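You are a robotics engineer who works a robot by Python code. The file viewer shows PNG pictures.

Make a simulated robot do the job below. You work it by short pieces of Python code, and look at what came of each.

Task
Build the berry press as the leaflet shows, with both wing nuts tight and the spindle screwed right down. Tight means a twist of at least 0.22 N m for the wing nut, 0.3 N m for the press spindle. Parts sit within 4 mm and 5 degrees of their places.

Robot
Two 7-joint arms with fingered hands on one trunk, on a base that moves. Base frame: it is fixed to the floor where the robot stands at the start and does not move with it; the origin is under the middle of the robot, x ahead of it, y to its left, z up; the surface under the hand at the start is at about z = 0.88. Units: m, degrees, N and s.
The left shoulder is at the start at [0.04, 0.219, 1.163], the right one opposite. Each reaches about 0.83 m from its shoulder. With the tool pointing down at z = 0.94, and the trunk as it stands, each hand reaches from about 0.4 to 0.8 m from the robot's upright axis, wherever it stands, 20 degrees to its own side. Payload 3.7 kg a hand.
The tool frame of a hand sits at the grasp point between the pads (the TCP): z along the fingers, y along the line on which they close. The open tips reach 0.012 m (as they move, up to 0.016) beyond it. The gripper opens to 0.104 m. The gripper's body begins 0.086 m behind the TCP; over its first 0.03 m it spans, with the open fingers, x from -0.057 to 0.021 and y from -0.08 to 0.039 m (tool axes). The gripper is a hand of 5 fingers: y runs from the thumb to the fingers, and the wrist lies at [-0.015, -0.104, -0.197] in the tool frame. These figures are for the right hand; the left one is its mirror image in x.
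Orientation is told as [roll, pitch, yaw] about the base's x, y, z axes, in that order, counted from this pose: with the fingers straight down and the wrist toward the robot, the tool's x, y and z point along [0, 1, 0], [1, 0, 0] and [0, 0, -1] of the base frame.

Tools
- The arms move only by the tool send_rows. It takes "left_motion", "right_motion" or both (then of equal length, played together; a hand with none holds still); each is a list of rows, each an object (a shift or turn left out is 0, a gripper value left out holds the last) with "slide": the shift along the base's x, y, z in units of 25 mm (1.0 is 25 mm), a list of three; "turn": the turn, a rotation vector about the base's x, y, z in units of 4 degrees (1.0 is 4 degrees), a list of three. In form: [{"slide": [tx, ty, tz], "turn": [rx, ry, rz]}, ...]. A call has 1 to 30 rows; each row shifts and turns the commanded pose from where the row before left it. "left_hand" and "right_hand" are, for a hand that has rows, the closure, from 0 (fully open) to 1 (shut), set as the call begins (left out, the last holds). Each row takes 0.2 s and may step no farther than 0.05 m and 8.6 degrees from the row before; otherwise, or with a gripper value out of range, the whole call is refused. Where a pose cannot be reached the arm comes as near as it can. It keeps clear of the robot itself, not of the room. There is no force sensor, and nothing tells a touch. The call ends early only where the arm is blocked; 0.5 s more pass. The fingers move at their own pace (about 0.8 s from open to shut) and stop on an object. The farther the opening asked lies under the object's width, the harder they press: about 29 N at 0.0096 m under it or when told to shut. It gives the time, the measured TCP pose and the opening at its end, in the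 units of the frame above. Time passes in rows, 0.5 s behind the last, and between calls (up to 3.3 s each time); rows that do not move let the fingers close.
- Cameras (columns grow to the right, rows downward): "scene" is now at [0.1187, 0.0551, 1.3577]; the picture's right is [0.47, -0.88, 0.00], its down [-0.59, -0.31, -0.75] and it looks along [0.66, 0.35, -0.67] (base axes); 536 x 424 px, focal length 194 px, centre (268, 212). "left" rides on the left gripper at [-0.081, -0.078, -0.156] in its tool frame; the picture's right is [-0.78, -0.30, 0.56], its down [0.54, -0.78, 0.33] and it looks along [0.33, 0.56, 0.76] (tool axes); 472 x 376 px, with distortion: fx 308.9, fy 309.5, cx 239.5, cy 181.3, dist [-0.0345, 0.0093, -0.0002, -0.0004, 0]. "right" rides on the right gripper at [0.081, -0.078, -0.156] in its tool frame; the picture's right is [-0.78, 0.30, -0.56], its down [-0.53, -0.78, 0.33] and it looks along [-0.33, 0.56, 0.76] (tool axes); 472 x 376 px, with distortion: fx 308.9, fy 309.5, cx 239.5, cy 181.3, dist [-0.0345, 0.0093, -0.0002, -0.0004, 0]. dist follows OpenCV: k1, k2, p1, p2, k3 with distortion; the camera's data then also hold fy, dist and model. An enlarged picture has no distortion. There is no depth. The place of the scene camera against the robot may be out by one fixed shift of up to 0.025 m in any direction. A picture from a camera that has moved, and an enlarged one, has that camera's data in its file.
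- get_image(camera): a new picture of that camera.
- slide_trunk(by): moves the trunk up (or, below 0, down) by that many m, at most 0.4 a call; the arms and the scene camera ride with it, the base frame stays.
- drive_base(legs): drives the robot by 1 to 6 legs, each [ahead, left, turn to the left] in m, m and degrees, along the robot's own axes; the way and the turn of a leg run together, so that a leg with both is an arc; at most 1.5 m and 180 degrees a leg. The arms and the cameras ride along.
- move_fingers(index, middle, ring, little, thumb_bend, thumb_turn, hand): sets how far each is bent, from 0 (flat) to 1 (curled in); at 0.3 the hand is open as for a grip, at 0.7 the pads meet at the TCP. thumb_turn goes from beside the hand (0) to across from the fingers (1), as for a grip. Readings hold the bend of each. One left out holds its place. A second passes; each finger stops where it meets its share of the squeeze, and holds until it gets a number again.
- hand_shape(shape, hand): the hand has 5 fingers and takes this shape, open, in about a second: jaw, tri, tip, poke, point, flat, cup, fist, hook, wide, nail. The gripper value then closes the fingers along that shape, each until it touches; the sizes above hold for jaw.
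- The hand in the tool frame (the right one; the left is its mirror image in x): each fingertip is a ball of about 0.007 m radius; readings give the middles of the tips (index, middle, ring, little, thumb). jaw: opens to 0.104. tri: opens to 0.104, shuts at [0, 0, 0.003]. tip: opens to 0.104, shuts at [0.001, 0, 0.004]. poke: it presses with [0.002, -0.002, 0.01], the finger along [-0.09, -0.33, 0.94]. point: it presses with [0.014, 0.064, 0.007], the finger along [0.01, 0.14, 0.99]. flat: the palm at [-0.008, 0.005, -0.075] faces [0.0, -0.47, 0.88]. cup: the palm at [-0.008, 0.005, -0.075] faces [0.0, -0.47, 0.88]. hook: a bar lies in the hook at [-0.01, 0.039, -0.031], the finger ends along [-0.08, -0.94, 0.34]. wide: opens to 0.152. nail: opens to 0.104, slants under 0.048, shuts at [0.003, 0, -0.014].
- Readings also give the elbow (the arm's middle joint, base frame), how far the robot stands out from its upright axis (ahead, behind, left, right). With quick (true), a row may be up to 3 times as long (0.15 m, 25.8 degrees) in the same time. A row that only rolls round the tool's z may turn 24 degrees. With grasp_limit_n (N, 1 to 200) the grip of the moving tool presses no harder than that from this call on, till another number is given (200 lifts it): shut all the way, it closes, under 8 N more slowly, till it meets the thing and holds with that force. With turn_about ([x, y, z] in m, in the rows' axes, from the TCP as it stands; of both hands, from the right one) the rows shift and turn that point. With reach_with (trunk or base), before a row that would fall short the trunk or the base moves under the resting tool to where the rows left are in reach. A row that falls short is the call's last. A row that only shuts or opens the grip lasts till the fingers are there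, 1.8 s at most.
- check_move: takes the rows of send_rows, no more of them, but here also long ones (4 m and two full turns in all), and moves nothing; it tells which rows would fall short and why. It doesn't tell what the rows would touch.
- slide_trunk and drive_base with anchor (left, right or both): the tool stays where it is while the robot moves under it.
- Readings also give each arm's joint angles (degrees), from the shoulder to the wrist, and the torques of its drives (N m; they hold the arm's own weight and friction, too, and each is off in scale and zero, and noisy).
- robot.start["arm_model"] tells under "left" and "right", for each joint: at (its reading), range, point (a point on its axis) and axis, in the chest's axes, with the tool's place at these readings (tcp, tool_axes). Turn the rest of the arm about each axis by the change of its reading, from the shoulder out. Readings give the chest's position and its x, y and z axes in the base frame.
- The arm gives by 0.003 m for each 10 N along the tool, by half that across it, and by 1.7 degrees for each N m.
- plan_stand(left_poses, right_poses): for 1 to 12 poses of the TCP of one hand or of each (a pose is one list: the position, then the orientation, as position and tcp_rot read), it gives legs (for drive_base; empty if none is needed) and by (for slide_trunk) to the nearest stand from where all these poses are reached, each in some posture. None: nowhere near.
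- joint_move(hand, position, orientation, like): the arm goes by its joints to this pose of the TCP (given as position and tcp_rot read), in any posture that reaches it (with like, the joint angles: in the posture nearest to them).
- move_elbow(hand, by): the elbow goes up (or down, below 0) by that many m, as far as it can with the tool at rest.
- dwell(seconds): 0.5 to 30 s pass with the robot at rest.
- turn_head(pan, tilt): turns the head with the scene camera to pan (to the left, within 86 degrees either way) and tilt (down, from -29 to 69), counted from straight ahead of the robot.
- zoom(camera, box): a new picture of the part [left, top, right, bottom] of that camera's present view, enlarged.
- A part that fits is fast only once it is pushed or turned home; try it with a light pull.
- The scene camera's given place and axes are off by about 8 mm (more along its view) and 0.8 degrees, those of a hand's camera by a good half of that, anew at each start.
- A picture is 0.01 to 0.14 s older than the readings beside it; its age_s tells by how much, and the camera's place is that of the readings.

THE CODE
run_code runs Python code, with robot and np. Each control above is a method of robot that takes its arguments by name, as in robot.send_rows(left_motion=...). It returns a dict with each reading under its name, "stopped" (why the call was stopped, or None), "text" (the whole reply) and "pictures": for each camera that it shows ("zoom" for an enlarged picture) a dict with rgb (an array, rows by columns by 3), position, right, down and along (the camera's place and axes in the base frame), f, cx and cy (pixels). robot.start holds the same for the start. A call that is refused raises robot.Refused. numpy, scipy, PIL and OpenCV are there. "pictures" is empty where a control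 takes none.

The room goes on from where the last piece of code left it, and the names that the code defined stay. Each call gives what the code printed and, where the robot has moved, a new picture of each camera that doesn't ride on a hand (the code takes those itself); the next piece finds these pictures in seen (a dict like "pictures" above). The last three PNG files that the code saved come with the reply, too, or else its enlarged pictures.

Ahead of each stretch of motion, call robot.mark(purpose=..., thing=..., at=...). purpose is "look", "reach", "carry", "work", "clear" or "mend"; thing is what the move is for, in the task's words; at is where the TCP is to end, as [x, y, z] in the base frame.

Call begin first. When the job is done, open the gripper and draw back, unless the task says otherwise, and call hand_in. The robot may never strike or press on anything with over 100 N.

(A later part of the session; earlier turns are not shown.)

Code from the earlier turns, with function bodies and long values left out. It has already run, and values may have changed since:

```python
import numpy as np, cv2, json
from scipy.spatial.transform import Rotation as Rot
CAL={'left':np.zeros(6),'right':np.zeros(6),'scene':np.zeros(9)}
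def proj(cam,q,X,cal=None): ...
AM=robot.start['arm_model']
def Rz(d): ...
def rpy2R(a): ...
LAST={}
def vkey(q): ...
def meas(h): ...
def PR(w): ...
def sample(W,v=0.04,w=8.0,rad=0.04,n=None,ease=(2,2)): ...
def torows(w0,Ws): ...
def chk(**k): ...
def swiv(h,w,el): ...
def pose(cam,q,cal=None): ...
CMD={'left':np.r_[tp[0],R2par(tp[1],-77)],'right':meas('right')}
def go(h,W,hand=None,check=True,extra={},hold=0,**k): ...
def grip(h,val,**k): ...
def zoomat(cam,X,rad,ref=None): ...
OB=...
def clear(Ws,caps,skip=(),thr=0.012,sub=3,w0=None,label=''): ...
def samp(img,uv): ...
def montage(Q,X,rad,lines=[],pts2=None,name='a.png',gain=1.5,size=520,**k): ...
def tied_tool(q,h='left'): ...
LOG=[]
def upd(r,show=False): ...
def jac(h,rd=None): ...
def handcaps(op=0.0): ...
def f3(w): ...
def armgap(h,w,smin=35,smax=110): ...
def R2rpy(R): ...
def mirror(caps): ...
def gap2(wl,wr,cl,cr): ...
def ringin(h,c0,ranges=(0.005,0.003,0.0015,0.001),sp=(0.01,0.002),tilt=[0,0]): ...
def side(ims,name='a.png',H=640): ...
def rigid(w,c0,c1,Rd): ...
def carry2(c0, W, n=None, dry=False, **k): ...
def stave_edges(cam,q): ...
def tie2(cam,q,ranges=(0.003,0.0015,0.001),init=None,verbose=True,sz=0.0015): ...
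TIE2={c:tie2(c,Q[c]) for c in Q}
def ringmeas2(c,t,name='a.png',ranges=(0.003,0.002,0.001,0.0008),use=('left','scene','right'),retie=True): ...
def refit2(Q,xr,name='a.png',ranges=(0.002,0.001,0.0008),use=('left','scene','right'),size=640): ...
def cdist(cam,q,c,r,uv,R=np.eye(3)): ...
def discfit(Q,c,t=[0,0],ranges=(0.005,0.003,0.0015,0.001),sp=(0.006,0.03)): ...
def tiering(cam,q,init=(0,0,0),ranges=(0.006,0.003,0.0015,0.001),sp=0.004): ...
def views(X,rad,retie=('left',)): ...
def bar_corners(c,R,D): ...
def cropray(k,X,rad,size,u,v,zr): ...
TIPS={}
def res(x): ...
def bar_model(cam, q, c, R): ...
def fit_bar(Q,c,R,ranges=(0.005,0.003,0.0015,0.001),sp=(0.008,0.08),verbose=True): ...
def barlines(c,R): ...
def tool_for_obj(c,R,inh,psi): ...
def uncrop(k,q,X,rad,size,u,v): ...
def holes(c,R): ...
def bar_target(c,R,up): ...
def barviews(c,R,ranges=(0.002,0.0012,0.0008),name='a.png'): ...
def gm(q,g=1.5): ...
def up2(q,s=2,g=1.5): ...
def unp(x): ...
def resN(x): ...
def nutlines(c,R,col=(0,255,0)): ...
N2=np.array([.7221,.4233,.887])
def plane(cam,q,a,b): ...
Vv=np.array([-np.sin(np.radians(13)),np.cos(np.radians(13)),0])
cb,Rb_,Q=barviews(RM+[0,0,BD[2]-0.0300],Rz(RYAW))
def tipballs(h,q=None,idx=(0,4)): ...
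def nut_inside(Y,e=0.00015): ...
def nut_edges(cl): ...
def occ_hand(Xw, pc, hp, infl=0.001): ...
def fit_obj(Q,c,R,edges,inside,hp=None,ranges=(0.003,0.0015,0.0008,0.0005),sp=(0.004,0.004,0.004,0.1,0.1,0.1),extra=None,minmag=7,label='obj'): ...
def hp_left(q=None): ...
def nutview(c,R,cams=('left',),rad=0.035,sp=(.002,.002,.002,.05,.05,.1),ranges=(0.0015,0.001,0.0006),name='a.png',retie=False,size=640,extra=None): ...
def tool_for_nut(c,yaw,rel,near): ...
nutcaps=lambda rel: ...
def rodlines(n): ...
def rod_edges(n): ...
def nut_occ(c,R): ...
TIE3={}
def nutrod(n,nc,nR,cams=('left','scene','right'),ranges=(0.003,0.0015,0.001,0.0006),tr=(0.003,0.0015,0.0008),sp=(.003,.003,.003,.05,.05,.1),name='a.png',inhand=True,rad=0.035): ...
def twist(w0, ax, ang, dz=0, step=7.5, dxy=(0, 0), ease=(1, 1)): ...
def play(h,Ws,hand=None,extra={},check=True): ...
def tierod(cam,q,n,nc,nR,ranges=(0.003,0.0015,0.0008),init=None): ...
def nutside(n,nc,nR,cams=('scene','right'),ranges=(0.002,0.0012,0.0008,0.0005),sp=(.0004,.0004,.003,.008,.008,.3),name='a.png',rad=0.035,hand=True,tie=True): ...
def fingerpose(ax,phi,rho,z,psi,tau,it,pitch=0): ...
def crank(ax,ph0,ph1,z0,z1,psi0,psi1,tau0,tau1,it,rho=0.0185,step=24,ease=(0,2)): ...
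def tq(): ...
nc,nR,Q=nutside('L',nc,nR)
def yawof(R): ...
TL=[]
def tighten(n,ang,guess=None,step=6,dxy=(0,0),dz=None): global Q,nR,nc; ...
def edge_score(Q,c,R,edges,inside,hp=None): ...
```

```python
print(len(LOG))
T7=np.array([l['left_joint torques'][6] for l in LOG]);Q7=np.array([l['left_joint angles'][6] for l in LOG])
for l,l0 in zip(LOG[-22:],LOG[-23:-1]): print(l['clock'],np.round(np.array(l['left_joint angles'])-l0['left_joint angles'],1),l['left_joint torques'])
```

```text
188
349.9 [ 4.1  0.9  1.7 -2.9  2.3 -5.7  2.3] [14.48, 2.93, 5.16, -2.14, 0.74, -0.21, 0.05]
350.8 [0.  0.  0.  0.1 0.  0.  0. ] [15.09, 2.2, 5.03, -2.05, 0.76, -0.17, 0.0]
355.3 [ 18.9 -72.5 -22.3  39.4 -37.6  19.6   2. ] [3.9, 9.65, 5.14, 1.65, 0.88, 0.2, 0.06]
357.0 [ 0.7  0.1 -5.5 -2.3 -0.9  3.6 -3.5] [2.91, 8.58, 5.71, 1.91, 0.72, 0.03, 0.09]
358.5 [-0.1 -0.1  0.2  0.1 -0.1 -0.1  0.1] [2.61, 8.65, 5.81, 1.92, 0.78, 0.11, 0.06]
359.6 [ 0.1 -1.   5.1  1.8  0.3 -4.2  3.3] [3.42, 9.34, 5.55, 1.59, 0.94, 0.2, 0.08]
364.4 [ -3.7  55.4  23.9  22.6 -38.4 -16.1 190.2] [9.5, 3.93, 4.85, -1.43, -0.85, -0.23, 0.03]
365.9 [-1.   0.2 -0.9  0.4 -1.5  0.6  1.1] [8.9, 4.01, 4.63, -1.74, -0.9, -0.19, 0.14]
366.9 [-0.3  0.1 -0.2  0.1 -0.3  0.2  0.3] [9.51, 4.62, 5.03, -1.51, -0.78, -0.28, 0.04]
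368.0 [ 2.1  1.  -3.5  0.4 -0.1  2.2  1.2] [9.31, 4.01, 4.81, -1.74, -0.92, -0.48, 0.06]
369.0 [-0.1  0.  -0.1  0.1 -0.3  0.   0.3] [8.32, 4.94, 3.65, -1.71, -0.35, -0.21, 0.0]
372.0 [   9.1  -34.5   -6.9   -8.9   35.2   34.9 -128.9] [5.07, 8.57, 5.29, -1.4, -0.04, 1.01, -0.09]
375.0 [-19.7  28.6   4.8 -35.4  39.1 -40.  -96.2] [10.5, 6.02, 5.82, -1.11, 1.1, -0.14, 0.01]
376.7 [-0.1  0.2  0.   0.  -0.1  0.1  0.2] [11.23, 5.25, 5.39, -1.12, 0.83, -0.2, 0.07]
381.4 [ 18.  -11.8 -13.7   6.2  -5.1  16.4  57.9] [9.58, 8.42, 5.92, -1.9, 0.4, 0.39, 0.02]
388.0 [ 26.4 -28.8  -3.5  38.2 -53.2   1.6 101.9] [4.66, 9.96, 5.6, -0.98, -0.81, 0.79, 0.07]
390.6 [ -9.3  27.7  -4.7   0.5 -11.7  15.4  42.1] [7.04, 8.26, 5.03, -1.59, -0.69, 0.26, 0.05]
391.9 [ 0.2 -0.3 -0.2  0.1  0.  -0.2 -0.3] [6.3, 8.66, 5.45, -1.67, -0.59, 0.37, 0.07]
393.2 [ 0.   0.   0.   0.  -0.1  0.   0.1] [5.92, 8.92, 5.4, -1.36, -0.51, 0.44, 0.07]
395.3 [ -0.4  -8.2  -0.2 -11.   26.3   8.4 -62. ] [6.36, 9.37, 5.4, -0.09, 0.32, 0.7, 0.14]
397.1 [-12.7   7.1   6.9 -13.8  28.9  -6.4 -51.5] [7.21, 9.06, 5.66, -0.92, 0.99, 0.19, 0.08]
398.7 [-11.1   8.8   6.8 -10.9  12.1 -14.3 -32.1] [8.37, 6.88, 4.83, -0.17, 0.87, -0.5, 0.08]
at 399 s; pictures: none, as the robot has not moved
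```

```python
def gfeat(h,rd):
    m=AM[h];qd=rd[h+'_joint angles'];Rc=np.array(rd['chest axes']).T;g=Rc.T@[0,0,1.];R=np.eye(3);Rs=[];axs=[]
    for i in range(7):
        a=np.array(m['axis'][i]);a=a/np.linalg.norm(a);axs.append(R@a);R=R@Rot.from_rotvec(a*np.radians(qd[i]-m['at'][i])).as_matrix();Rs.append(R)
    return [np.r_[1,np.concatenate([np.cross(Rs[i].T,g)@axs[j] for i in range(j,7)])] for j in range(7)]
def fitgrav(h='left',skip=()):
    LL=[l for l in LOG if 'chest axes' in l and not any(a<=l['clock']<=b for a,b in skip)];F=[gfeat(h,l) for l in LL];T=np.array([l[h+'_joint torques'] for l in LL]);out=[];sd=[]
    for j in range(7):
        A=np.array([f[j] for f in F]);w=np.ones(len(A))
        for it in range(20):
            x=np.linalg.lstsq(np.vstack([A*w[:,None],np.eye(A.shape[1])*0.02]),np.r_[T[:,j]*w,np.zeros(A.shape[1])],rcond=None)[0];r=T[:,j]-A@x;s=1.48*np.median(np.abs(r));w=1/np.sqrt(1+(r/(2*s))**2)
        out.append(x);sd.append(s)
    return out,np.array(sd)
GM,GS=fitgrav(skip=[(393,1e9)]);print(np.round(GS,3))
def resid(rd=None,h='left'):
    rd=rd or LAST;f=gfeat(h,rd);return np.array(rd[h+'_joint torques'])-[f[j]@GM[j] for j in range(7)]
def wrench(rd=None,h='left',pt=(0,0,0.0035)):
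    rd=rd or LAST;J=jac(h,rd);R=rpy2R(rd[h+'_tcp_rot']);Jv=J[:3]+np.cross(J[3:].T,R@np.array(pt)).T
    A=np.vstack([Jv,J[5:6],J[3:5]]).T/GS[:,None];A=np.vstack([A,np.diag([.05,.05,.05,.5,25,25])]);x=np.linalg.lstsq(A,np.r_[resid(rd,h)/GS,np.zeros(6)],rcond=None)[0];C=np.linalg.inv(A.T@A)
    return x,np.sqrt(np.diag(C))
for l in LOG[-18:]:
    x,s=wrench(l);print(l['clock'],np.round(resid(l),2),'F',np.round(x[:3],1),'Mz %.2f +- %.2f'%(x[3],s[3]))
```

```text
[0.475 0.481 0.277 0.27  0.092 0.082 0.049]
358.5 [-0.6  -0.52  0.29  0.14 -0.05 -0.01 -0.01] F [-0.   0.2  0.1] Mz -0.01 +- 0.06
359.6 [ 0.3   0.2   0.   -0.07  0.1   0.03  0.01] F [-0.  -0.2  0.4] Mz 0.02 +- 0.06
364.4 [ 0.25 -0.36  0.12  0.5  -0.04 -0.04 -0.04] F [-0.5  0.2  0.7] Mz -0.06 +- 0.06
365.9 [-0.44 -0.19 -0.11  0.07 -0.09  0.01  0.07] F [ 0.7 -0.1 -0.8] Mz 0.06 +- 0.06
366.9 [ 0.15  0.45  0.29  0.27  0.03 -0.08 -0.03] F [-1.   0.1  1.3] Mz -0.03 +- 0.06
368.0 [-0.   -0.26  0.16  0.05 -0.12 -0.26 -0.01] F [0.1 0.8 1. ] Mz 0.02 +- 0.06
369.0 [-0.99  0.67 -1.    0.06  0.45  0.01 -0.07] F [-0.2  0.9 -2.9] Mz -0.04 +- 0.06
372.0 [-1.06  0.25 -0.4  -0.66 -0.25  0.25 -0.16] F [ 2.7 -1.9 -2.6] Mz -0.11 +- 0.07
375.0 [-0.84  0.77  0.22  0.09  0.26  0.07 -0.06] F [-0.8 -1.3 -0.3] Mz -0.04 +- 0.06
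376.7 [-0.15  0.04 -0.21  0.08 -0.01  0.01 -0.  ] F [-0.2 -0.1 -0.6] Mz 0.00 +- 0.06
381.4 [ 0.55 -0.23 -0.13 -0.68 -0.39  0.21 -0.03] F [1.9 1.  0. ] Mz 0.05 +- 0.06
388.0 [-0.13 -0.18  0.55 -0.29 -0.54  0.09  0.02] F [2.  0.4 0.3] Mz 0.09 +- 0.06
390.6 [ 0.41 -0.08 -0.23  0.1  -0.07 -0.13  0.  ] F [0.  0.6 0.1] Mz 0.03 +- 0.06
391.9 [-0.29  0.28  0.19  0.    0.03 -0.02  0.02] F [-0.3  0.1  0.3] Mz 0.03 +- 0.06
393.2 [-0.67  0.54  0.14  0.31  0.11  0.05  0.02] F [-0.5 -0.4 -0.2] Mz 0.01 +- 0.06
395.3 [-0.36 -0.04 -0.48  1.07  0.31 -0.05  0.09] F [-1.5 -1.3 -1.5] Mz 0.03 +- 0.07
397.1 [-1.05  0.63 -0.39  0.3   0.43 -0.31  0.03] F [-1.9 -0.4 -0.5] Mz -0.04 +- 0.06
398.7 [-1.67  0.11 -1.09  1.21  0.09 -0.66  0.03] F [-3.1  0.6 -2.9] Mz -0.09 +- 0.06
at 399 s; pictures: none, as the robot has not moved
```

```python
def showW():
    x,s=wrench();print('resid',np.round(resid(),2),'F',np.round(x[:3],1),'Mz %.2f +- %.2f'%(x[3],s[3]))
tighten('L',-25,dxy=(0.0007,0),dz=0.0003);showW()
```

```text
left 6 rows t 400.3 at [   0.566     0.2126    1.0788 -152.4028   -0.8      -0.2   ] err [-1.5 -2.8 -0.8  0.1 -0.8 -0.2] open 0.0154 
   q [-50.6, 124.6, 48.7, 94.1, 146.8, -89.3, -104.4] tq [10.73, 5.56, 5.2, -0.61, 0.95, -1.09, 0.09] 
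   tips [0.0001, 0.0135, 0.0034] [-0.0043, -0.0136, 0.0022] chest [0.1078, 0.0998, 1.2008]
  tie scene [ 2.  -0.4 -1.3] 42;  tie right [ 3.4 -3.3  1. ] 29;
  nut [0.5662 0.2143 1.0656] yaw -173.8 axis tilt [-0.6 -0.1] {'scene': (10, 14), 'right': (56, 79)}
  nut bottom - rod tip (mm) [ -0.76  -0.71 -12.49]
hand turned -25 nut turned -16.9 hand-nut 21.3
resid [-0.77  0.19 -0.44  0.91  0.15 -1.01  0.04] F [-3.3  2.5  0.4] Mz -0.16 +- 0.06
at 400 s; pictures: scene, a.png
```

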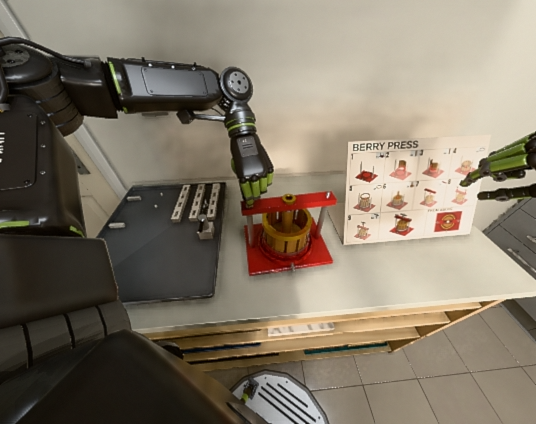

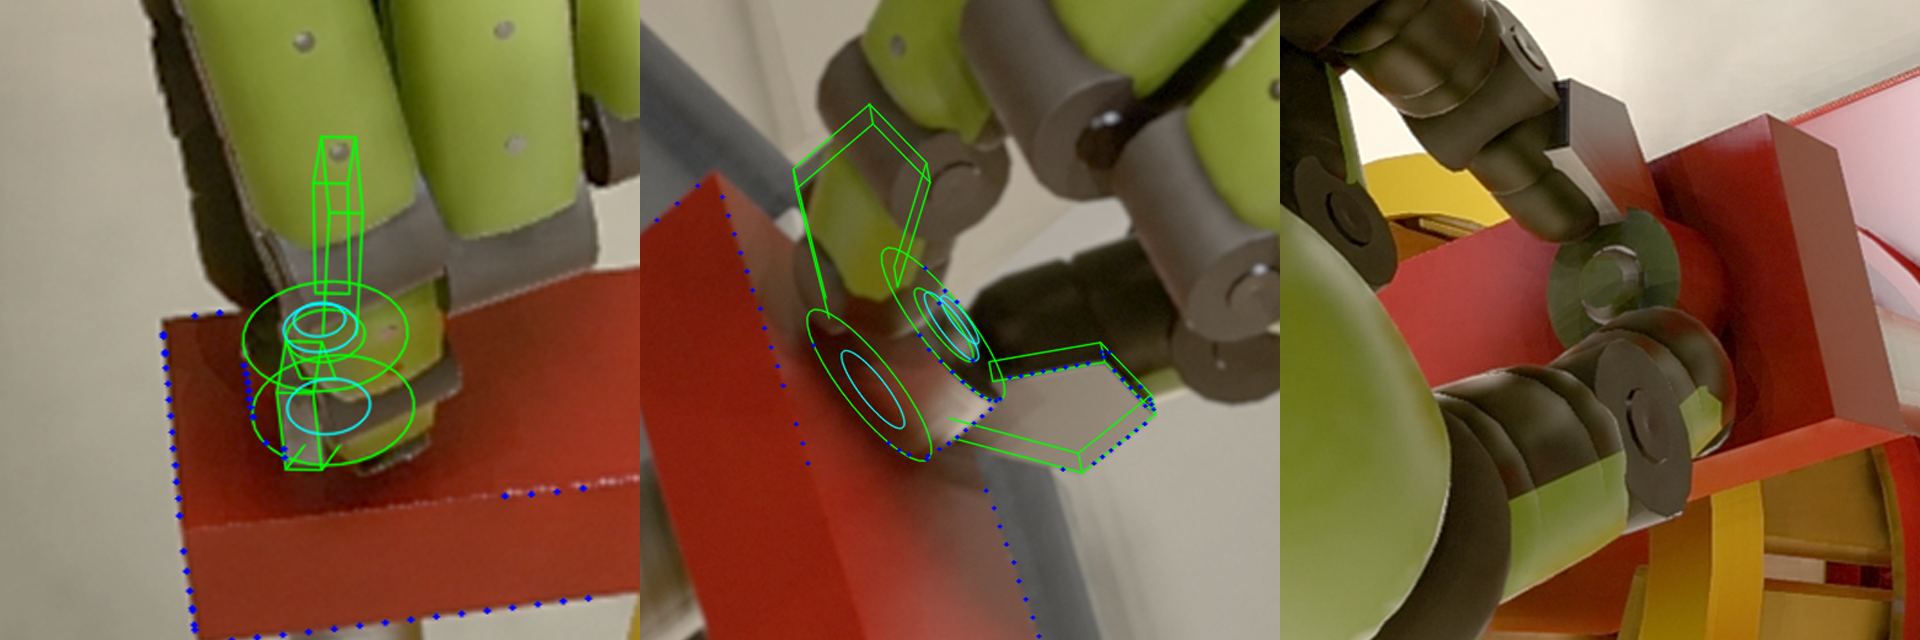

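```python
for i in range(3):
    r=robot.get_image(camera='left');print([k for k in r.keys()][:8],r.get('clock'),r.get('left_joint torques'))
r=robot.check_move(left_motion=[{'slide':[0,0,0],'turn':[0,0,0]}]);print(r.keys(),r.get('left_joint torques'))
print(LAST['left_bend'],LAST['text'][:1500])
```

```text
['stopped', 'text', 'taken', 'pictures'] None None
['stopped', 'text', 'taken', 'pictures'] None None
['stopped', 'text', 'taken', 'pictures'] None None
dict_keys(['stopped', 'text', 'every row is in reach', 'left fingertips at the last pose, as now bent (base frame)', 'pictures']) None
[0.65, 0.96, 0.98, 0.99, 0.64, 1.0] clock: 400.3
left_position: [0.566, 0.2126, 1.0788]
left_tcp_rot: [0.8, 0.2, -152.4]
left_opening: 0.0154
left_shape: tip
left_bend: [0.65, 0.96, 0.98, 0.99, 0.64, 1.0]
left_fingertips: [[0.0001, 0.0135, 0.0034], [0.008, -0.0045, -0.0516], [0.0247, -0.0054, -0.0602], [0.0355, -0.0084, -0.066], [-0.0043, -0.0136, 0.0022]]
left_joint angles: [-50.6, 124.6, 48.7, 94.1, 146.8, -89.3, -104.4]
left_joint torques: [10.73, 5.56, 5.2, -0.61, 0.95, -1.09, 0.09]
left_elbow: [0.4626, 0.4665, 1.3124]
right_position: [0.5431, -0.1973, 1.1714]
right_tcp_rot: [-20.1, -26.5, 75.1]
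right_opening: 0.0232
right_shape: tip
right_bend: [0.6, 0.93, 0.95, 0.96, 0.61, 1.0]
right_fingertips: [[0.0004, 0.019, 0.0033], [-0.0093, -0.0038, -0.047], [-0.0248, -0.007, -0.0553], [-0.0367, -0.0077, -0.0613], [0.0004, -0.0189, 0.004]]
right_joint angles: [91.1, 51.7, -73.9, 89.9, 136.4, -57.2, -68.2]
right_joint torques: [13.84, -0.16, 7.19, -0.57, 0.68, 0.69, 0.04]
right_elbow: [0.1677, -0.4148, 1.2114]
left joints allow a turn about the tool's z of: [90.0, -250.0]
trunk travel left (down, up): [-0.439, 0.032]
robot x, y, heading: [0.1023, 0.1003, -21.8]
stands out: [0.559, 0.315, 0.548, 0.529]
chest position: [0.1078, 0.0998, 1.2008]
chest axes: [[0.928, -0.3726, -0.0034], [0.3726, 0.928, 0.0001], [0.0031, -0.0014, 1.0]]
head pan, tilt: [29.9, 43.9]
at 400 s; pictures: scene
```

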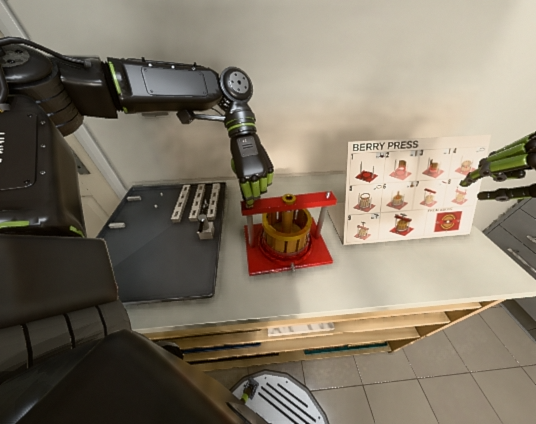

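```python
grip('left',1.0,grasp_limit_n=26);showW()
tighten('L',-20,dxy=(0.0006,-0.0008),dz=0.0,step=5);showW()
```

```text
t 400.8 open 0.0154 tips [[0.0001, 0.0135, 0.0034], [0.008, -0.0045, -0.0516], [0.0251, -0.0062, -0.0591], [0.0369, -0.0081, -0.0656], [-0.0043, -0.0136, 0.0022]] err [-1.5 -2.8 -0.8  0.1 -0.8 -0.2]
resid [-0.67 -0.15 -0.92  0.89  0.08 -1.    0.02] F [-3.2  2.7 -0.4] Mz -0.16 +- 0.06
left 5 rows t 402.3 at [   0.5657    0.2114    1.0782 -172.0056   -0.8      -0.4   ] err [-2.4 -3.2 -1.4  0.5 -0.8 -0.4] open 0.0158 
   q [-54.1, 130.3, 51.4, 91.0, 144.7, -98.0, -119.2] tq [11.45, 4.56, 4.81, -1.46, 0.42, -1.35, -0.03] 
   tips [0.0001, 0.0135, 0.0034] [-0.0074, -0.0136, 0.0018] chest [0.1073, 0.0994, 1.2008]
  tie scene [ 2.1 -0.5 -1.1] 42;  tie right [ 3.5 -3.3  1.1] 23;
  nut [0.5667 0.2159 1.065 ] yaw 154.0 axis tilt [-1.1  0.2] {'scene': (13, 14), 'right': (66, 96)}
  nut bottom - rod tip (mm) [ -0.26   0.87 -13.14]
hand turned -20 nut turned -32.2 hand-nut 33.5
resid [-0.95  0.13 -0.59  0.14 -0.3  -1.11 -0.08] F [-1.3  4.   0.7] Mz -0.31 +- 0.06
at 402 s; pictures: scene, a.png
```

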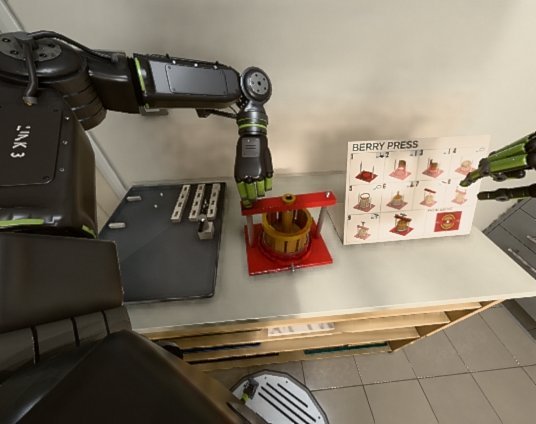

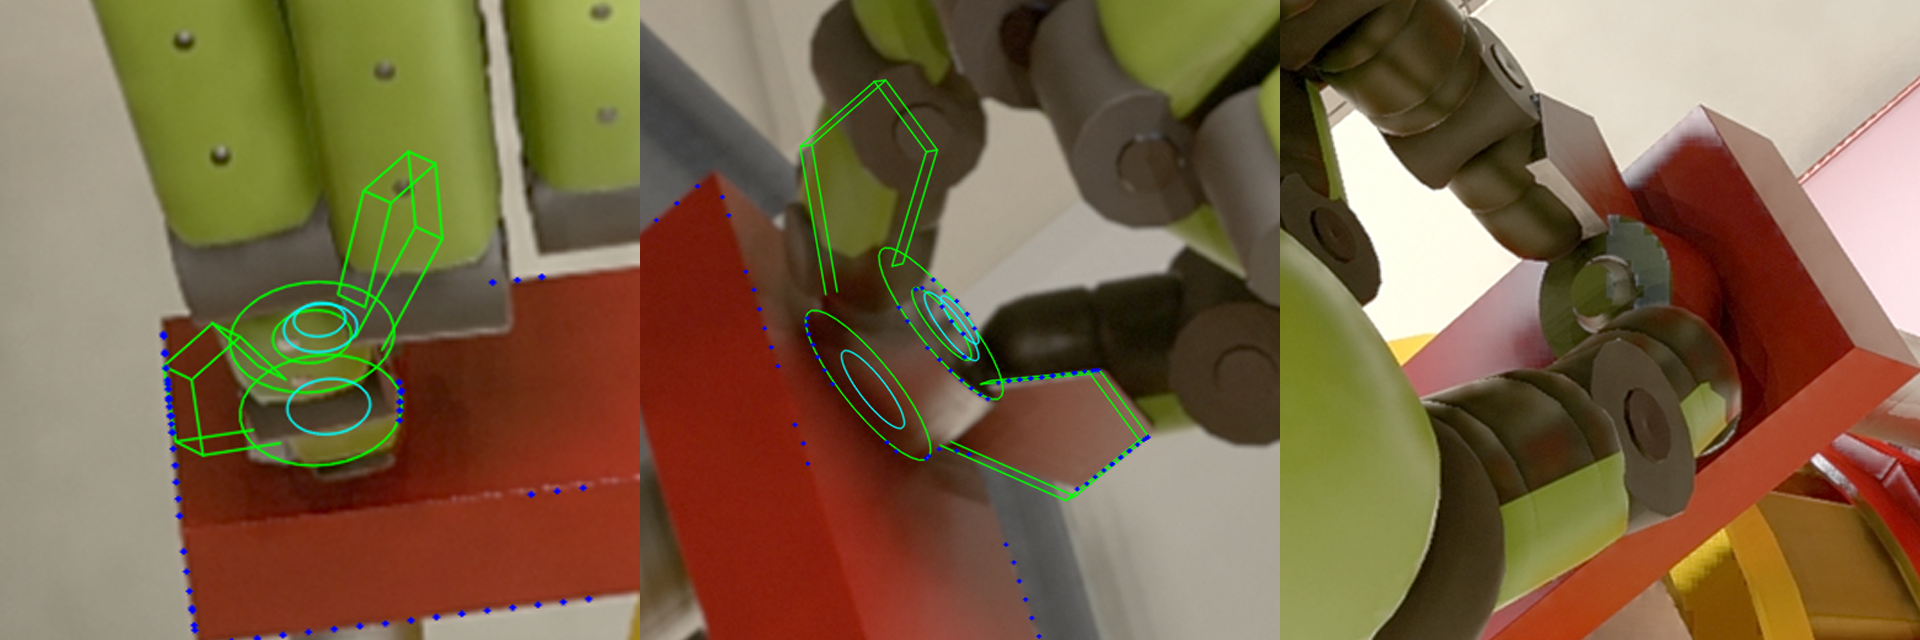

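```python
RS=[resid()]
for i in range(2):
    upd(robot.dwell(seconds=0.5));showW();RS.append(resid())
print(LAST['left_fingertips'],meas('left')-CMD['left'])
def nutleft(n,y0,z,span=20,name='b.png'):
    ql=zoomat('left',TIPS[n],0.04);CAL[vkey(ql)]=np.zeros(6);best=[]
    pt,Rt=tied_tool(ql);c0=np.r_[(pt+Rt@[0,0,0.0035])[:2],z-0.001]
    for y in np.arange(y0-span,y0+span+1,8):
        import io,contextlib
        with contextlib.redirect_stdout(io.StringIO()):
            c_,R_,P2=fit_obj({'left':ql},c0.copy(),Rz(y),nut_edges,nut_inside,hp_left(ql),ranges=(0.003,0.002,0.001,0.0006),sp=(.003,.003,.003,.01,.01,.1))
        best.append((len(P2['left']),y,c_,R_,P2))
    k,y,c_,R_,P2=max(best,key=lambda b:b[0]);print('left cam: n',k,'yaw %.1f'%yawof(R_),'hand-nut %.1f'%((CMD['left'][3]-yawof(R_)+90)%180-90),'pinch - nut',np.round((pt+Rt@[0,0,0.0035]-c_)*1e3,1))
    montage({'left':ql},TIPS[n],0.035,lines=nutlines(c_,R_),pts2=P2,balls=tipballs('left',ql),size=700,name=name);return yawof(R_)
yl=nutleft('L',-186,1.0653)
```

```text
resid [-1.19  0.31 -1.09  0.64 -0.24 -0.84 -0.06] F [-2.   3.  -1.5] Mz -0.24 +- 0.06
resid [-0.85  0.07 -0.78  0.53 -0.3  -0.9  -0.06] F [-1.5  3.3 -0.6] Mz -0.26 +- 0.06
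[[0.0001, 0.0135, 0.0034], [0.0077, -0.0042, -0.0508], [0.0249, -0.0067, -0.0599], [0.0369, -0.0081, -0.0656], [-0.0082, -0.0125, 0.0029]] [-0.0022 -0.0033 -0.0012  0.3984 -0.9    -0.1   ]
left cam: n 62 yaw 176.1 hand-nut 11.4 pinch - nut [ 1.7 -2.3 13.5]
at 403 s; pictures: scene, b.png
```

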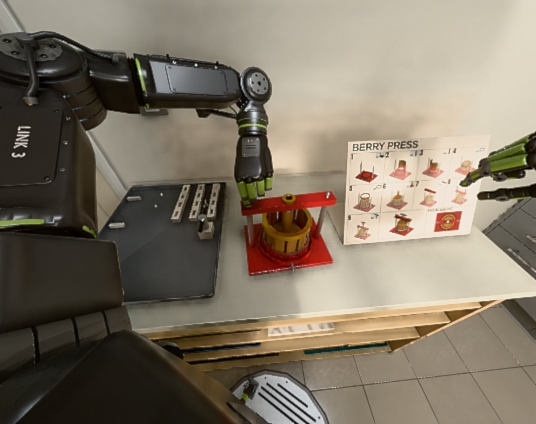

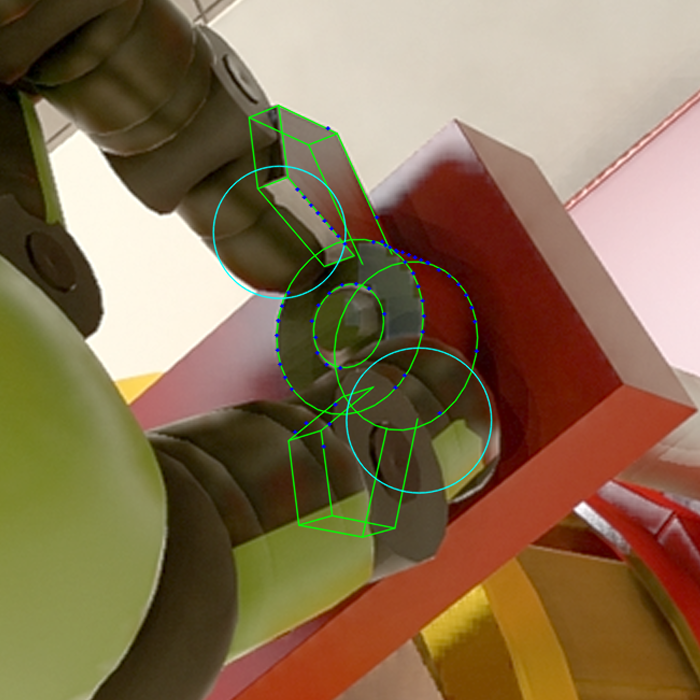

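```python
def tighten2(ang,dxy=(0,0),dz=0,step=5,thing='wing nut',ax=None):
    Ws=twist(CMD['left'],CMD['left'][:3] if ax is None else ax,ang,dz=dz,step=step,dxy=dxy)
    robot.mark(purpose='work',thing=thing,at=f3(Ws[-1]));play('left',Ws);showW()
tighten2(-20,dxy=(0.0001,-0.0012))
upd(robot.dwell(seconds=0.5));showW();print(LAST['left_fingertips'],np.round((meas('left')-CMD['left'])*[1e3,1e3,1e3,1,1,1],1))
yl=nutleft('L',-194,1.0653,span=12)
Qs={k:zoomat(k,TIPS['L'],0.04) for k in ('scene','right')}
for k in Qs: CAL[vkey(Qs[k])]=np.r_[TIE3[(k,'L')],0,0,0]
montage(Qs,TIPS['L'],0.035,lines=nutlines(np.r_[0.5664,0.2145,1.0654],Rz(yl))+barlines(cb,Rb_),size=700)
```

```text
left 5 rows t 404.8 at [   0.5632    0.2089    1.0788 -192.0042   -0.8      -0.3   ] err [-5.  -4.5 -0.8  0.5 -0.8 -0.3] open 0.0102 
   q [-54.3, 135.9, 50.5, 90.6, 141.5, -103.6, -134.9] tq [12.0, 3.58, 4.11, -1.82, -0.37, -1.05, -0.23] 
   tips [-0.0009, 0.0125, 0.0046] [-0.0124, -0.0095, 0.0019] chest [0.1061, 0.1013, 1.2011]
resid [-0.92 -0.25 -0.97 -0.06 -0.96 -0.66 -0.28] F [ 1.6  3.8 -1.5] Mz -0.50 +- 0.06
resid [-0.55 -0.12 -1.53  0.15 -0.98 -0.63 -0.21] F [ 1.3  4.1 -2.3] Mz -0.43 +- 0.06
[[-0.0009, 0.0125, 0.0046], [0.0094, -0.0045, -0.052], [0.0251, -0.0065, -0.0598], [0.036, -0.0073, -0.066], [-0.0116, -0.0098, 0.002]] [-5.  -4.6 -0.9  0.5 -0.7 -0.3]
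left cam: n 37 yaw 134.2 hand-nut 33.3 pinch - nut [ 3.1  1.3 16.1]
at 405 s; pictures: scene, b.png, a.png
```

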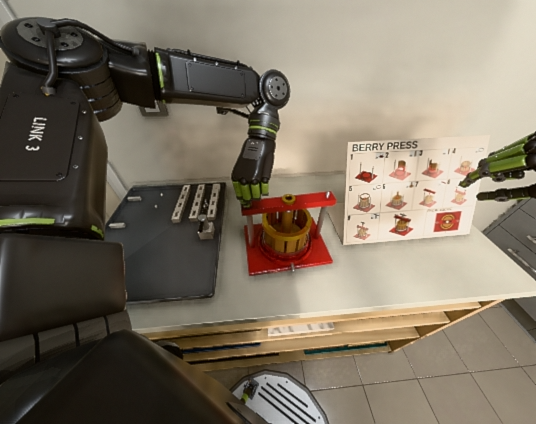

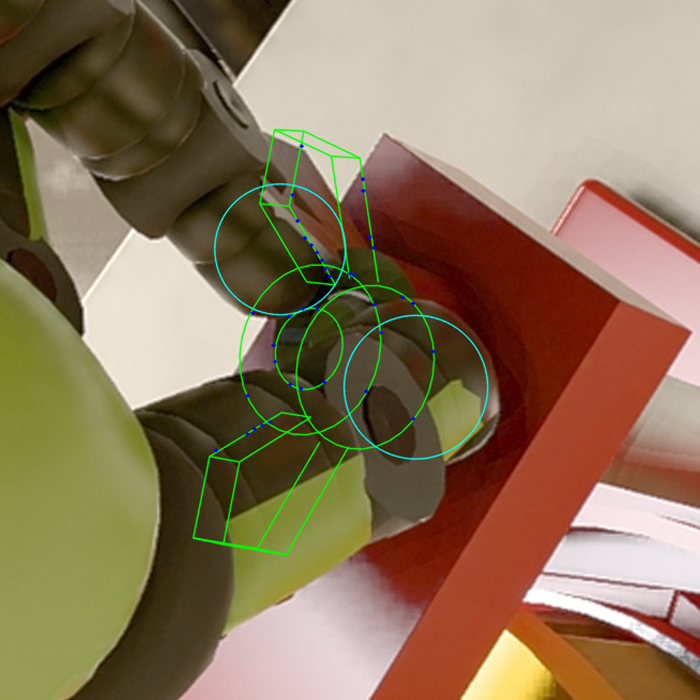

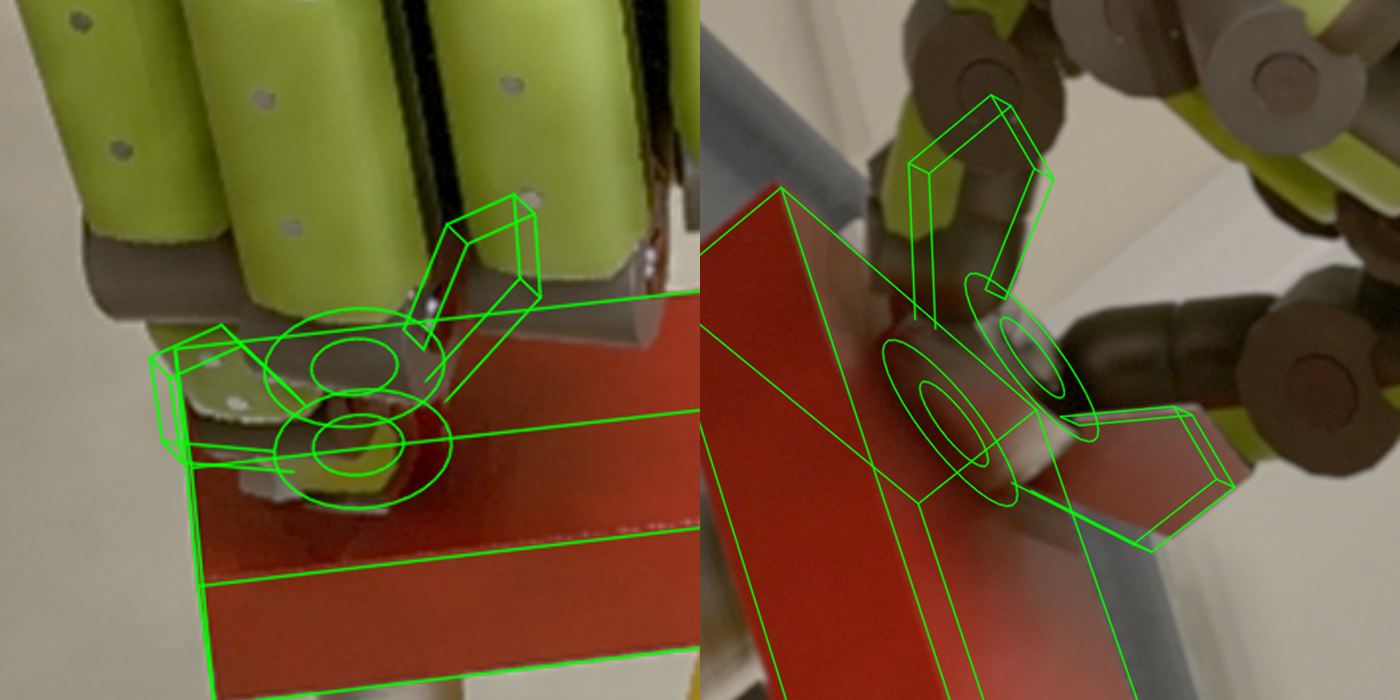

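```python
Ws=twist(CMD['left'],CMD['left'][:3],24,step=8,dxy=(-0.0004,0.0018),ease=(0,0))
robot.mark(purpose='clear',thing='wing nut',at=f3(Ws[-1]+[0,0,0.04,0,0,0]))
play('left',Ws);showW()
grip('left',0.47,grasp_limit_n=8);showW()
yl=nutleft('L',-192,1.0653,span=12)
nc,nR,Q=nutside('L',np.r_[nc[:2],1.0653],Rz(yl))
```

```text
left 3 rows t 406.4 at [   0.5641    0.2131    1.0791 -168.5021   -0.4      -0.3   ] err [-3.7 -2.1 -0.5 -0.  -0.4 -0.3] open 0.0085 
   q [-51.5, 130.5, 47.4, 91.4, 146.7, -95.7, -118.0] tq [11.29, 4.0, 4.1, -1.71, 0.19, -0.3, -0.04] 
   tips [-0.0007, 0.01, 0.0037] [-0.0044, -0.009, 0.0021] chest [0.1054, 0.1005, 1.2036]
resid [-0.95 -0.75 -1.22  0.01 -0.54 -0.06 -0.09] F [ 0.6  1.5 -3.1] Mz -0.10 +- 0.06
t 407.6 open 0.0575 tips [[-0.0001, 0.035, 0.0042], [0.0085, -0.0044, -0.0475], [0.0251, -0.0064, -0.0548], [0.0358, -0.008, -0.0622], [-0.0001, -0.036, 0.0024]] err [-2.9 -2.2 -1.6 -0.2 -0.4 -0.3]
resid [ 0.18  0.71  0.05 -0.22 -0.05 -0.07  0.01] F [0.3 0.3 0.7] Mz -0.02 +- 0.06
left cam: n 158 yaw 166.6 hand-nut 24.9 pinch - nut [ 0.3 -0.3 11.3]
  tie scene [ 2.  -0.5 -1.2] 22;  tie right [ 4.9 -3.9  0.8] 34;
  nut [0.5666 0.215  1.0652] yaw 166.1 axis tilt [-0.2 -0.1] {'scene': (7, 11), 'right': (122, 160)}
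  nut bottom - rod tip (mm) [ -0.42  -0.01 -12.89]
at 408 s; pictures: scene, b.png, a.png
```

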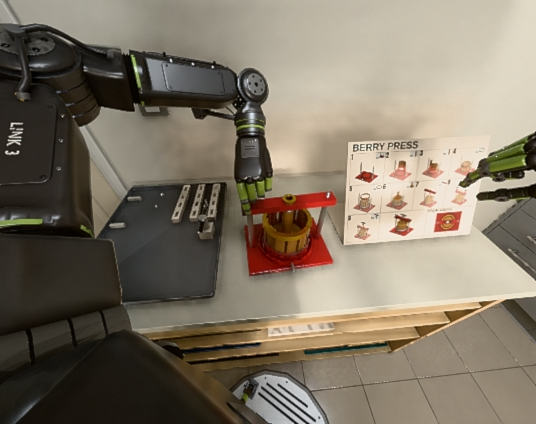

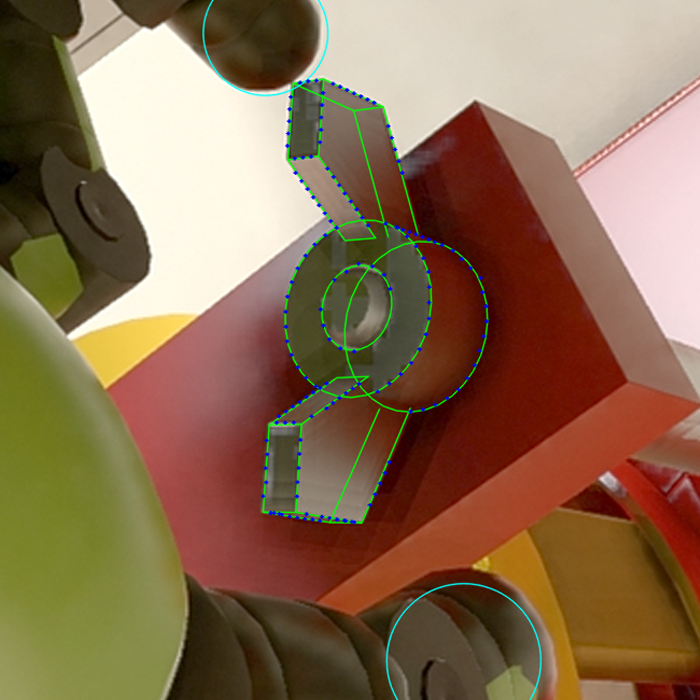

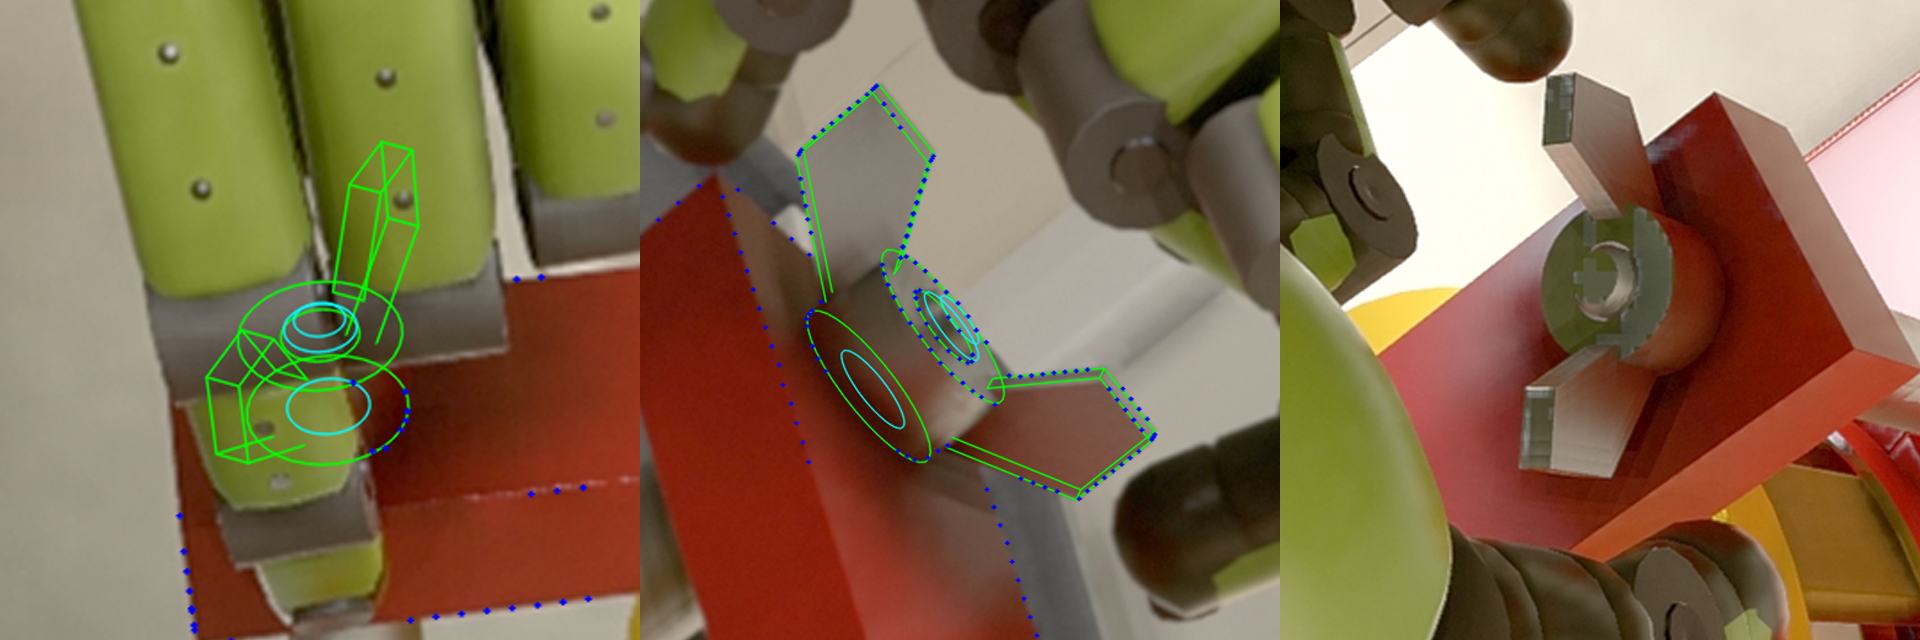

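```python
YL=-193.5
OB['nutL']=('cyl',np.r_[TIPS['L'][:2],1.07],0.0212,1.065,1.0875)
G2=np.r_[N2[:2]+[0.001,0.0005],0.887+0.0165+0.0035,15,0,0];H2=G2+[0,0,0.022,0,0,0]
w0=CMD['left'].copy()
Wa=[w0+[0,0,0.05,0,0,0],np.r_[0.63,0.33,1.11,-70,0,0],np.r_[0.722,0.423,1.01,10,0,0],H2]
Ws=sample([w0]+Wa,v=0.03,w=8,rad=[0.025,0.06,0.05],ease=(1,3));print(len(Ws))
clear(Ws,handcaps(0.028),w0=w0,thr=0.03,label='to nut2')
clear([H2,G2],handcaps(0.026),thr=0.03,label='down')
print(armgap('left',G2),chk(left_motion=torows(w0,Ws))[:400])
```

```text
28
to nut2 near (mm,row,part): {'rodL': (24.4, 0.0, 2.0), 'table': (29.0, 28.0, 12.0), 'rackB': (21.0, 28.0, 12.0), 'rackC': (17.5, 28.0, 12.0), 'bar': (12.2, 0.0, 2.0), 'nutL': (6.5, 0.0, 2.0)}
down near (mm,row,part): {'table': (7.0, 1.0, 12.0), 'rackB': (12.9, 1.0, 2.0), 'rackC': (7.8, 1.0, 12.0)}
(44, (0.039, 'table', 39)) every row is in reach
left fingertips at the last pose, as now bent (base frame): [[0.754, 0.432, 0.924], [0.714, 0.43, 0.975], [0.707, 0.445, 0.983], [0.703, 0.455, 0.991], [0.685, 0.413, 0.925]]
at 408 s; pictures: scene
```

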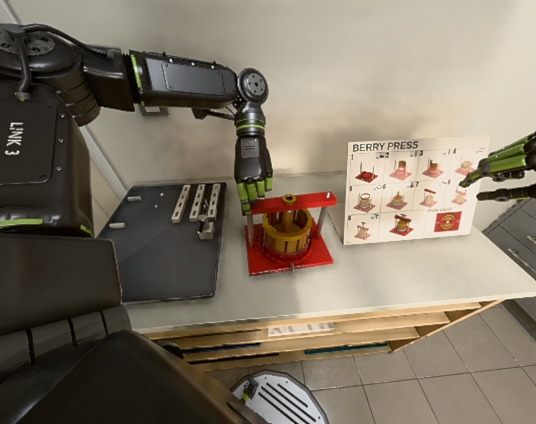

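```python
Wa[-1]=G2+[0,0,0.035,0,0,0]
robot.mark(purpose='reach',thing='wing nut',at=f3(G2))
go('left',Wa,hand=0.49,v=0.03,w=8,rad=[0.025,0.06,0.05],ease=(1,3))
print(swiv('left',CMD['left'],np.array([LAST['left_elbow']])),LAST['left_fingertips'])
def rack_occ(Xw,pc):
    d=pc-Xw;d/=np.linalg.norm(d,axis=1)[:,None];Y=Xw[:,None]+d[:,None]*np.arange(0.0,0.05,0.001)[None,:,None];v=(Y-N2)@Vv
    return (((v<-0.012)|(v>0.018))&(Y[...,2]<0.906)).any(1)
n2,Rn2,Q=nutview(N2+[-0.001,-0.001,-0.001],Rz(15),sp=(.003,.003,.003,.005,.005,.1),ranges=(0.003,0.002,0.001,0.0006),size=800,rad=0.05,extra=rack_occ)
```

```text
left 28 rows t 414.2 at [ 0.7202  0.4227  0.9395 14.6927 -0.7    -0.6   ] err mm/deg [-2.9 -1.1 -2.5 -0.3 -0.7 -0.6] open 0.0527 
   q [-35.4, 99.6, 17.0, 102.2, 56.9, -52.5, 70.6] el [0.3838, 0.5627, 1.2393] tq [8.51, 11.4, 6.29, -0.38, -0.61, 0.21, 0.07]
[108.5976] [[0.0001, 0.0329, 0.0037], [0.0085, -0.0044, -0.0475], [0.0251, -0.0064, -0.0548], [0.0358, -0.008, -0.0622], [0.0002, -0.0338, 0.0026]]
  nut [0.7237 0.4247 0.8848] yaw 14.8 axis tilt [ 0. -0.] {'left': (147, 158)}
  tool (cam) [0.7217 0.4247 0.9396] nut in tool [-0.0012  0.0022  0.0548] axis [ 0.012 -0.005 -1.   ] pinch-nut [-2.4  0.  51.7]
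at 414 s; pictures: scene, a.png
```

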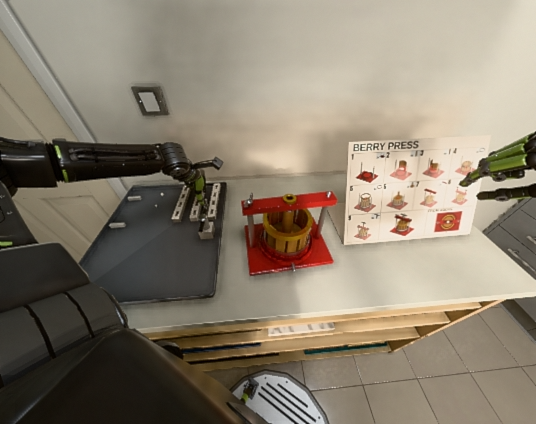

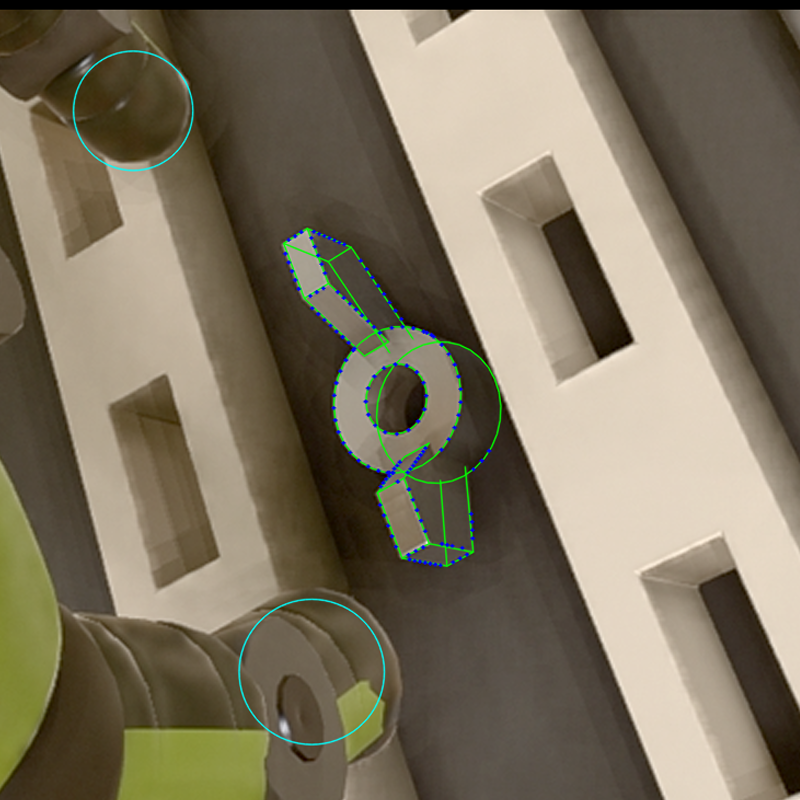

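```python
pt,Rt=tied_tool(Q['left']);pc_=pt+Rt@np.mean([LAST['left_fingertips'][0],LAST['left_fingertips'][4]],0)
d=n2+[0,0,0.0160]-pc_;print(np.round(d*1e3,1))
w0=CMD['left'].copy();G2=w0+np.r_[d,0.2,0.5,0.4]
robot.mark(purpose='reach',thing='wing nut',at=f3(G2))
go('left',[G2+[0,0,0.02,0,0,0],G2],v=0.009,rad=0.01,ease=(1,2));showW()
n2,Rn2,Q=nutview(n2,Rn2,sp=(.002,.002,.002,.005,.005,.1),size=800,rad=0.045,extra=rack_occ)
```

```text
[  2.4  -0.  -35.7]
left 6 rows t 415.8 at [ 0.7233  0.4239  0.9053 15.1997 -0.2    -0.1   ] err mm/deg [-2.2  0.1 -1.  -0.  -0.7 -0.5] open 0.0527 
   q [-44.6, 103.1, 17.5, 100.1, 52.5, -45.3, 79.3] el [0.4, 0.5482, 1.2439] tq [8.0, 9.97, 5.91, -0.95, -0.59, 0.22, 0.04]
resid [-0.24  0.28  0.29 -0.33 -0.02  0.01 -0.01] F [0.5 0.2 0.1] Mz 0.00 +- 0.06
  nut [0.7241 0.4235 0.8866] yaw 14.9 axis tilt [0.3 0. ] {'left': (134, 143)}
  tool (cam) [0.725  0.4234 0.9056] nut in tool [ 0.0003 -0.0008  0.019 ] axis [ 0.004  0.004 -1.   ] pinch-nut [ 0.4 -0.1 15.9]
at 416 s; pictures: scene, a.png
```

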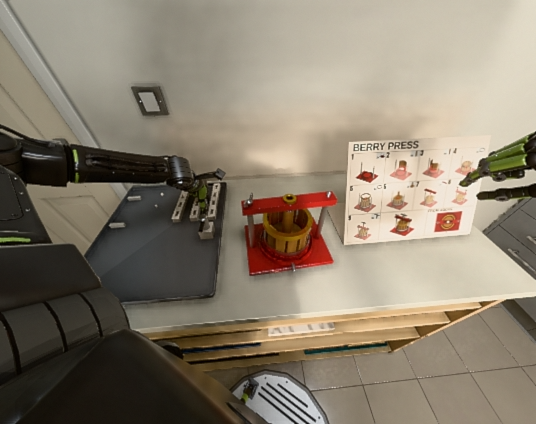

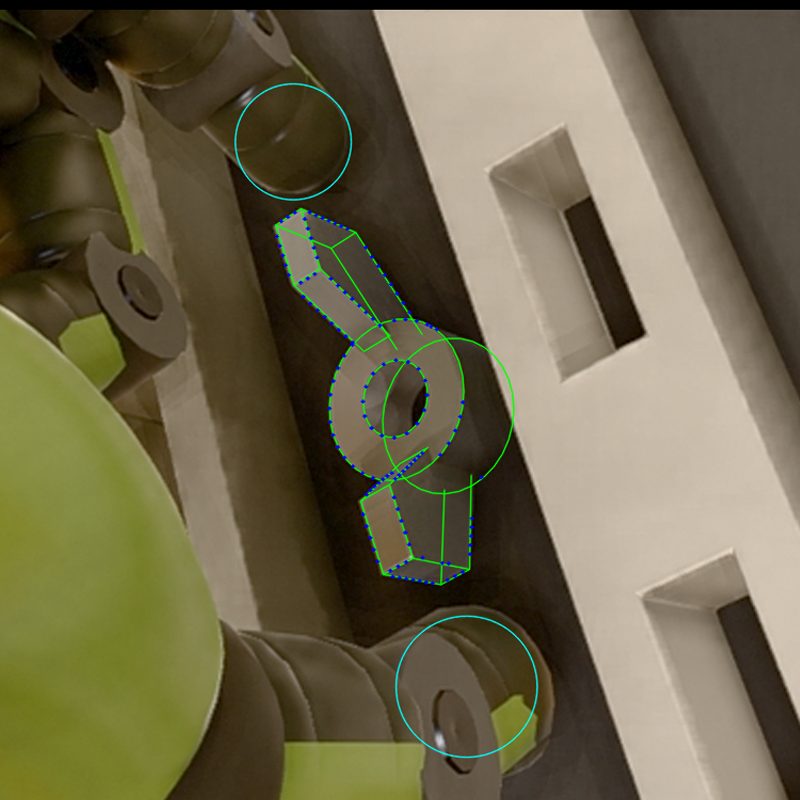

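```python
grip('left',1.0,grasp_limit_n=8)
w0=CMD['left'].copy()
robot.mark(purpose='carry',thing='wing nut',at=[0.627,0.025,1.095])
go('left',[w0+[0,0,0.032,0,0,0]],v=0.008,ease=(1,0))
print(LAST['left_fingertips'])
pt,Rt=PR(meas('left'))
n2c,Rn2c,Q=nutview(n2+[0,0,0.032],Rn2,size=800,ranges=(0.0025,0.0015,0.001,0.0006),rad=0.045)
```

```text
t 417.3 open 0.0367 tips [[0.0005, 0.0248, 0.0037], [0.0092, -0.0024, -0.0511], [0.0248, -0.0068, -0.0602], [0.0364, -0.0064, -0.0669], [0.0007, -0.0279, 0.0033]] err [-2.4  0.1 -1.2 -0.1 -0.7 -0.5]
left 5 rows t 418.7 at [ 0.7225  0.4223  0.9372 15.0998 -0.1    -0.1   ] err mm/deg [-3.  -1.5 -1.1 -0.1 -0.6 -0.5] open 0.0361 
   q [-36.3, 100.2, 16.7, 101.9, 56.3, -51.1, 72.5] el [0.3885, 0.5611, 1.2389] tq [7.5, 11.52, 6.42, -0.72, -0.46, 0.3, 0.03]
[[0.0005, 0.0248, 0.0037], [0.0094, -0.0024, -0.059], [0.0251, -0.0048, -0.0649], [0.0375, -0.0052, -0.0712], [0.0007, -0.0279, 0.0033]]
  nut [0.723  0.4239 0.9174] yaw 15.3 axis tilt [0.2 1. ] {'left': (121, 139)}
  tool (cam) [0.7241 0.4233 0.9373] nut in tool [ 0.0009 -0.0009  0.0199] axis [ 0.019  0.008 -1.   ] pinch-nut [-0.6 -0.5 16.4]
at 419 s; pictures: scene, a.png
```

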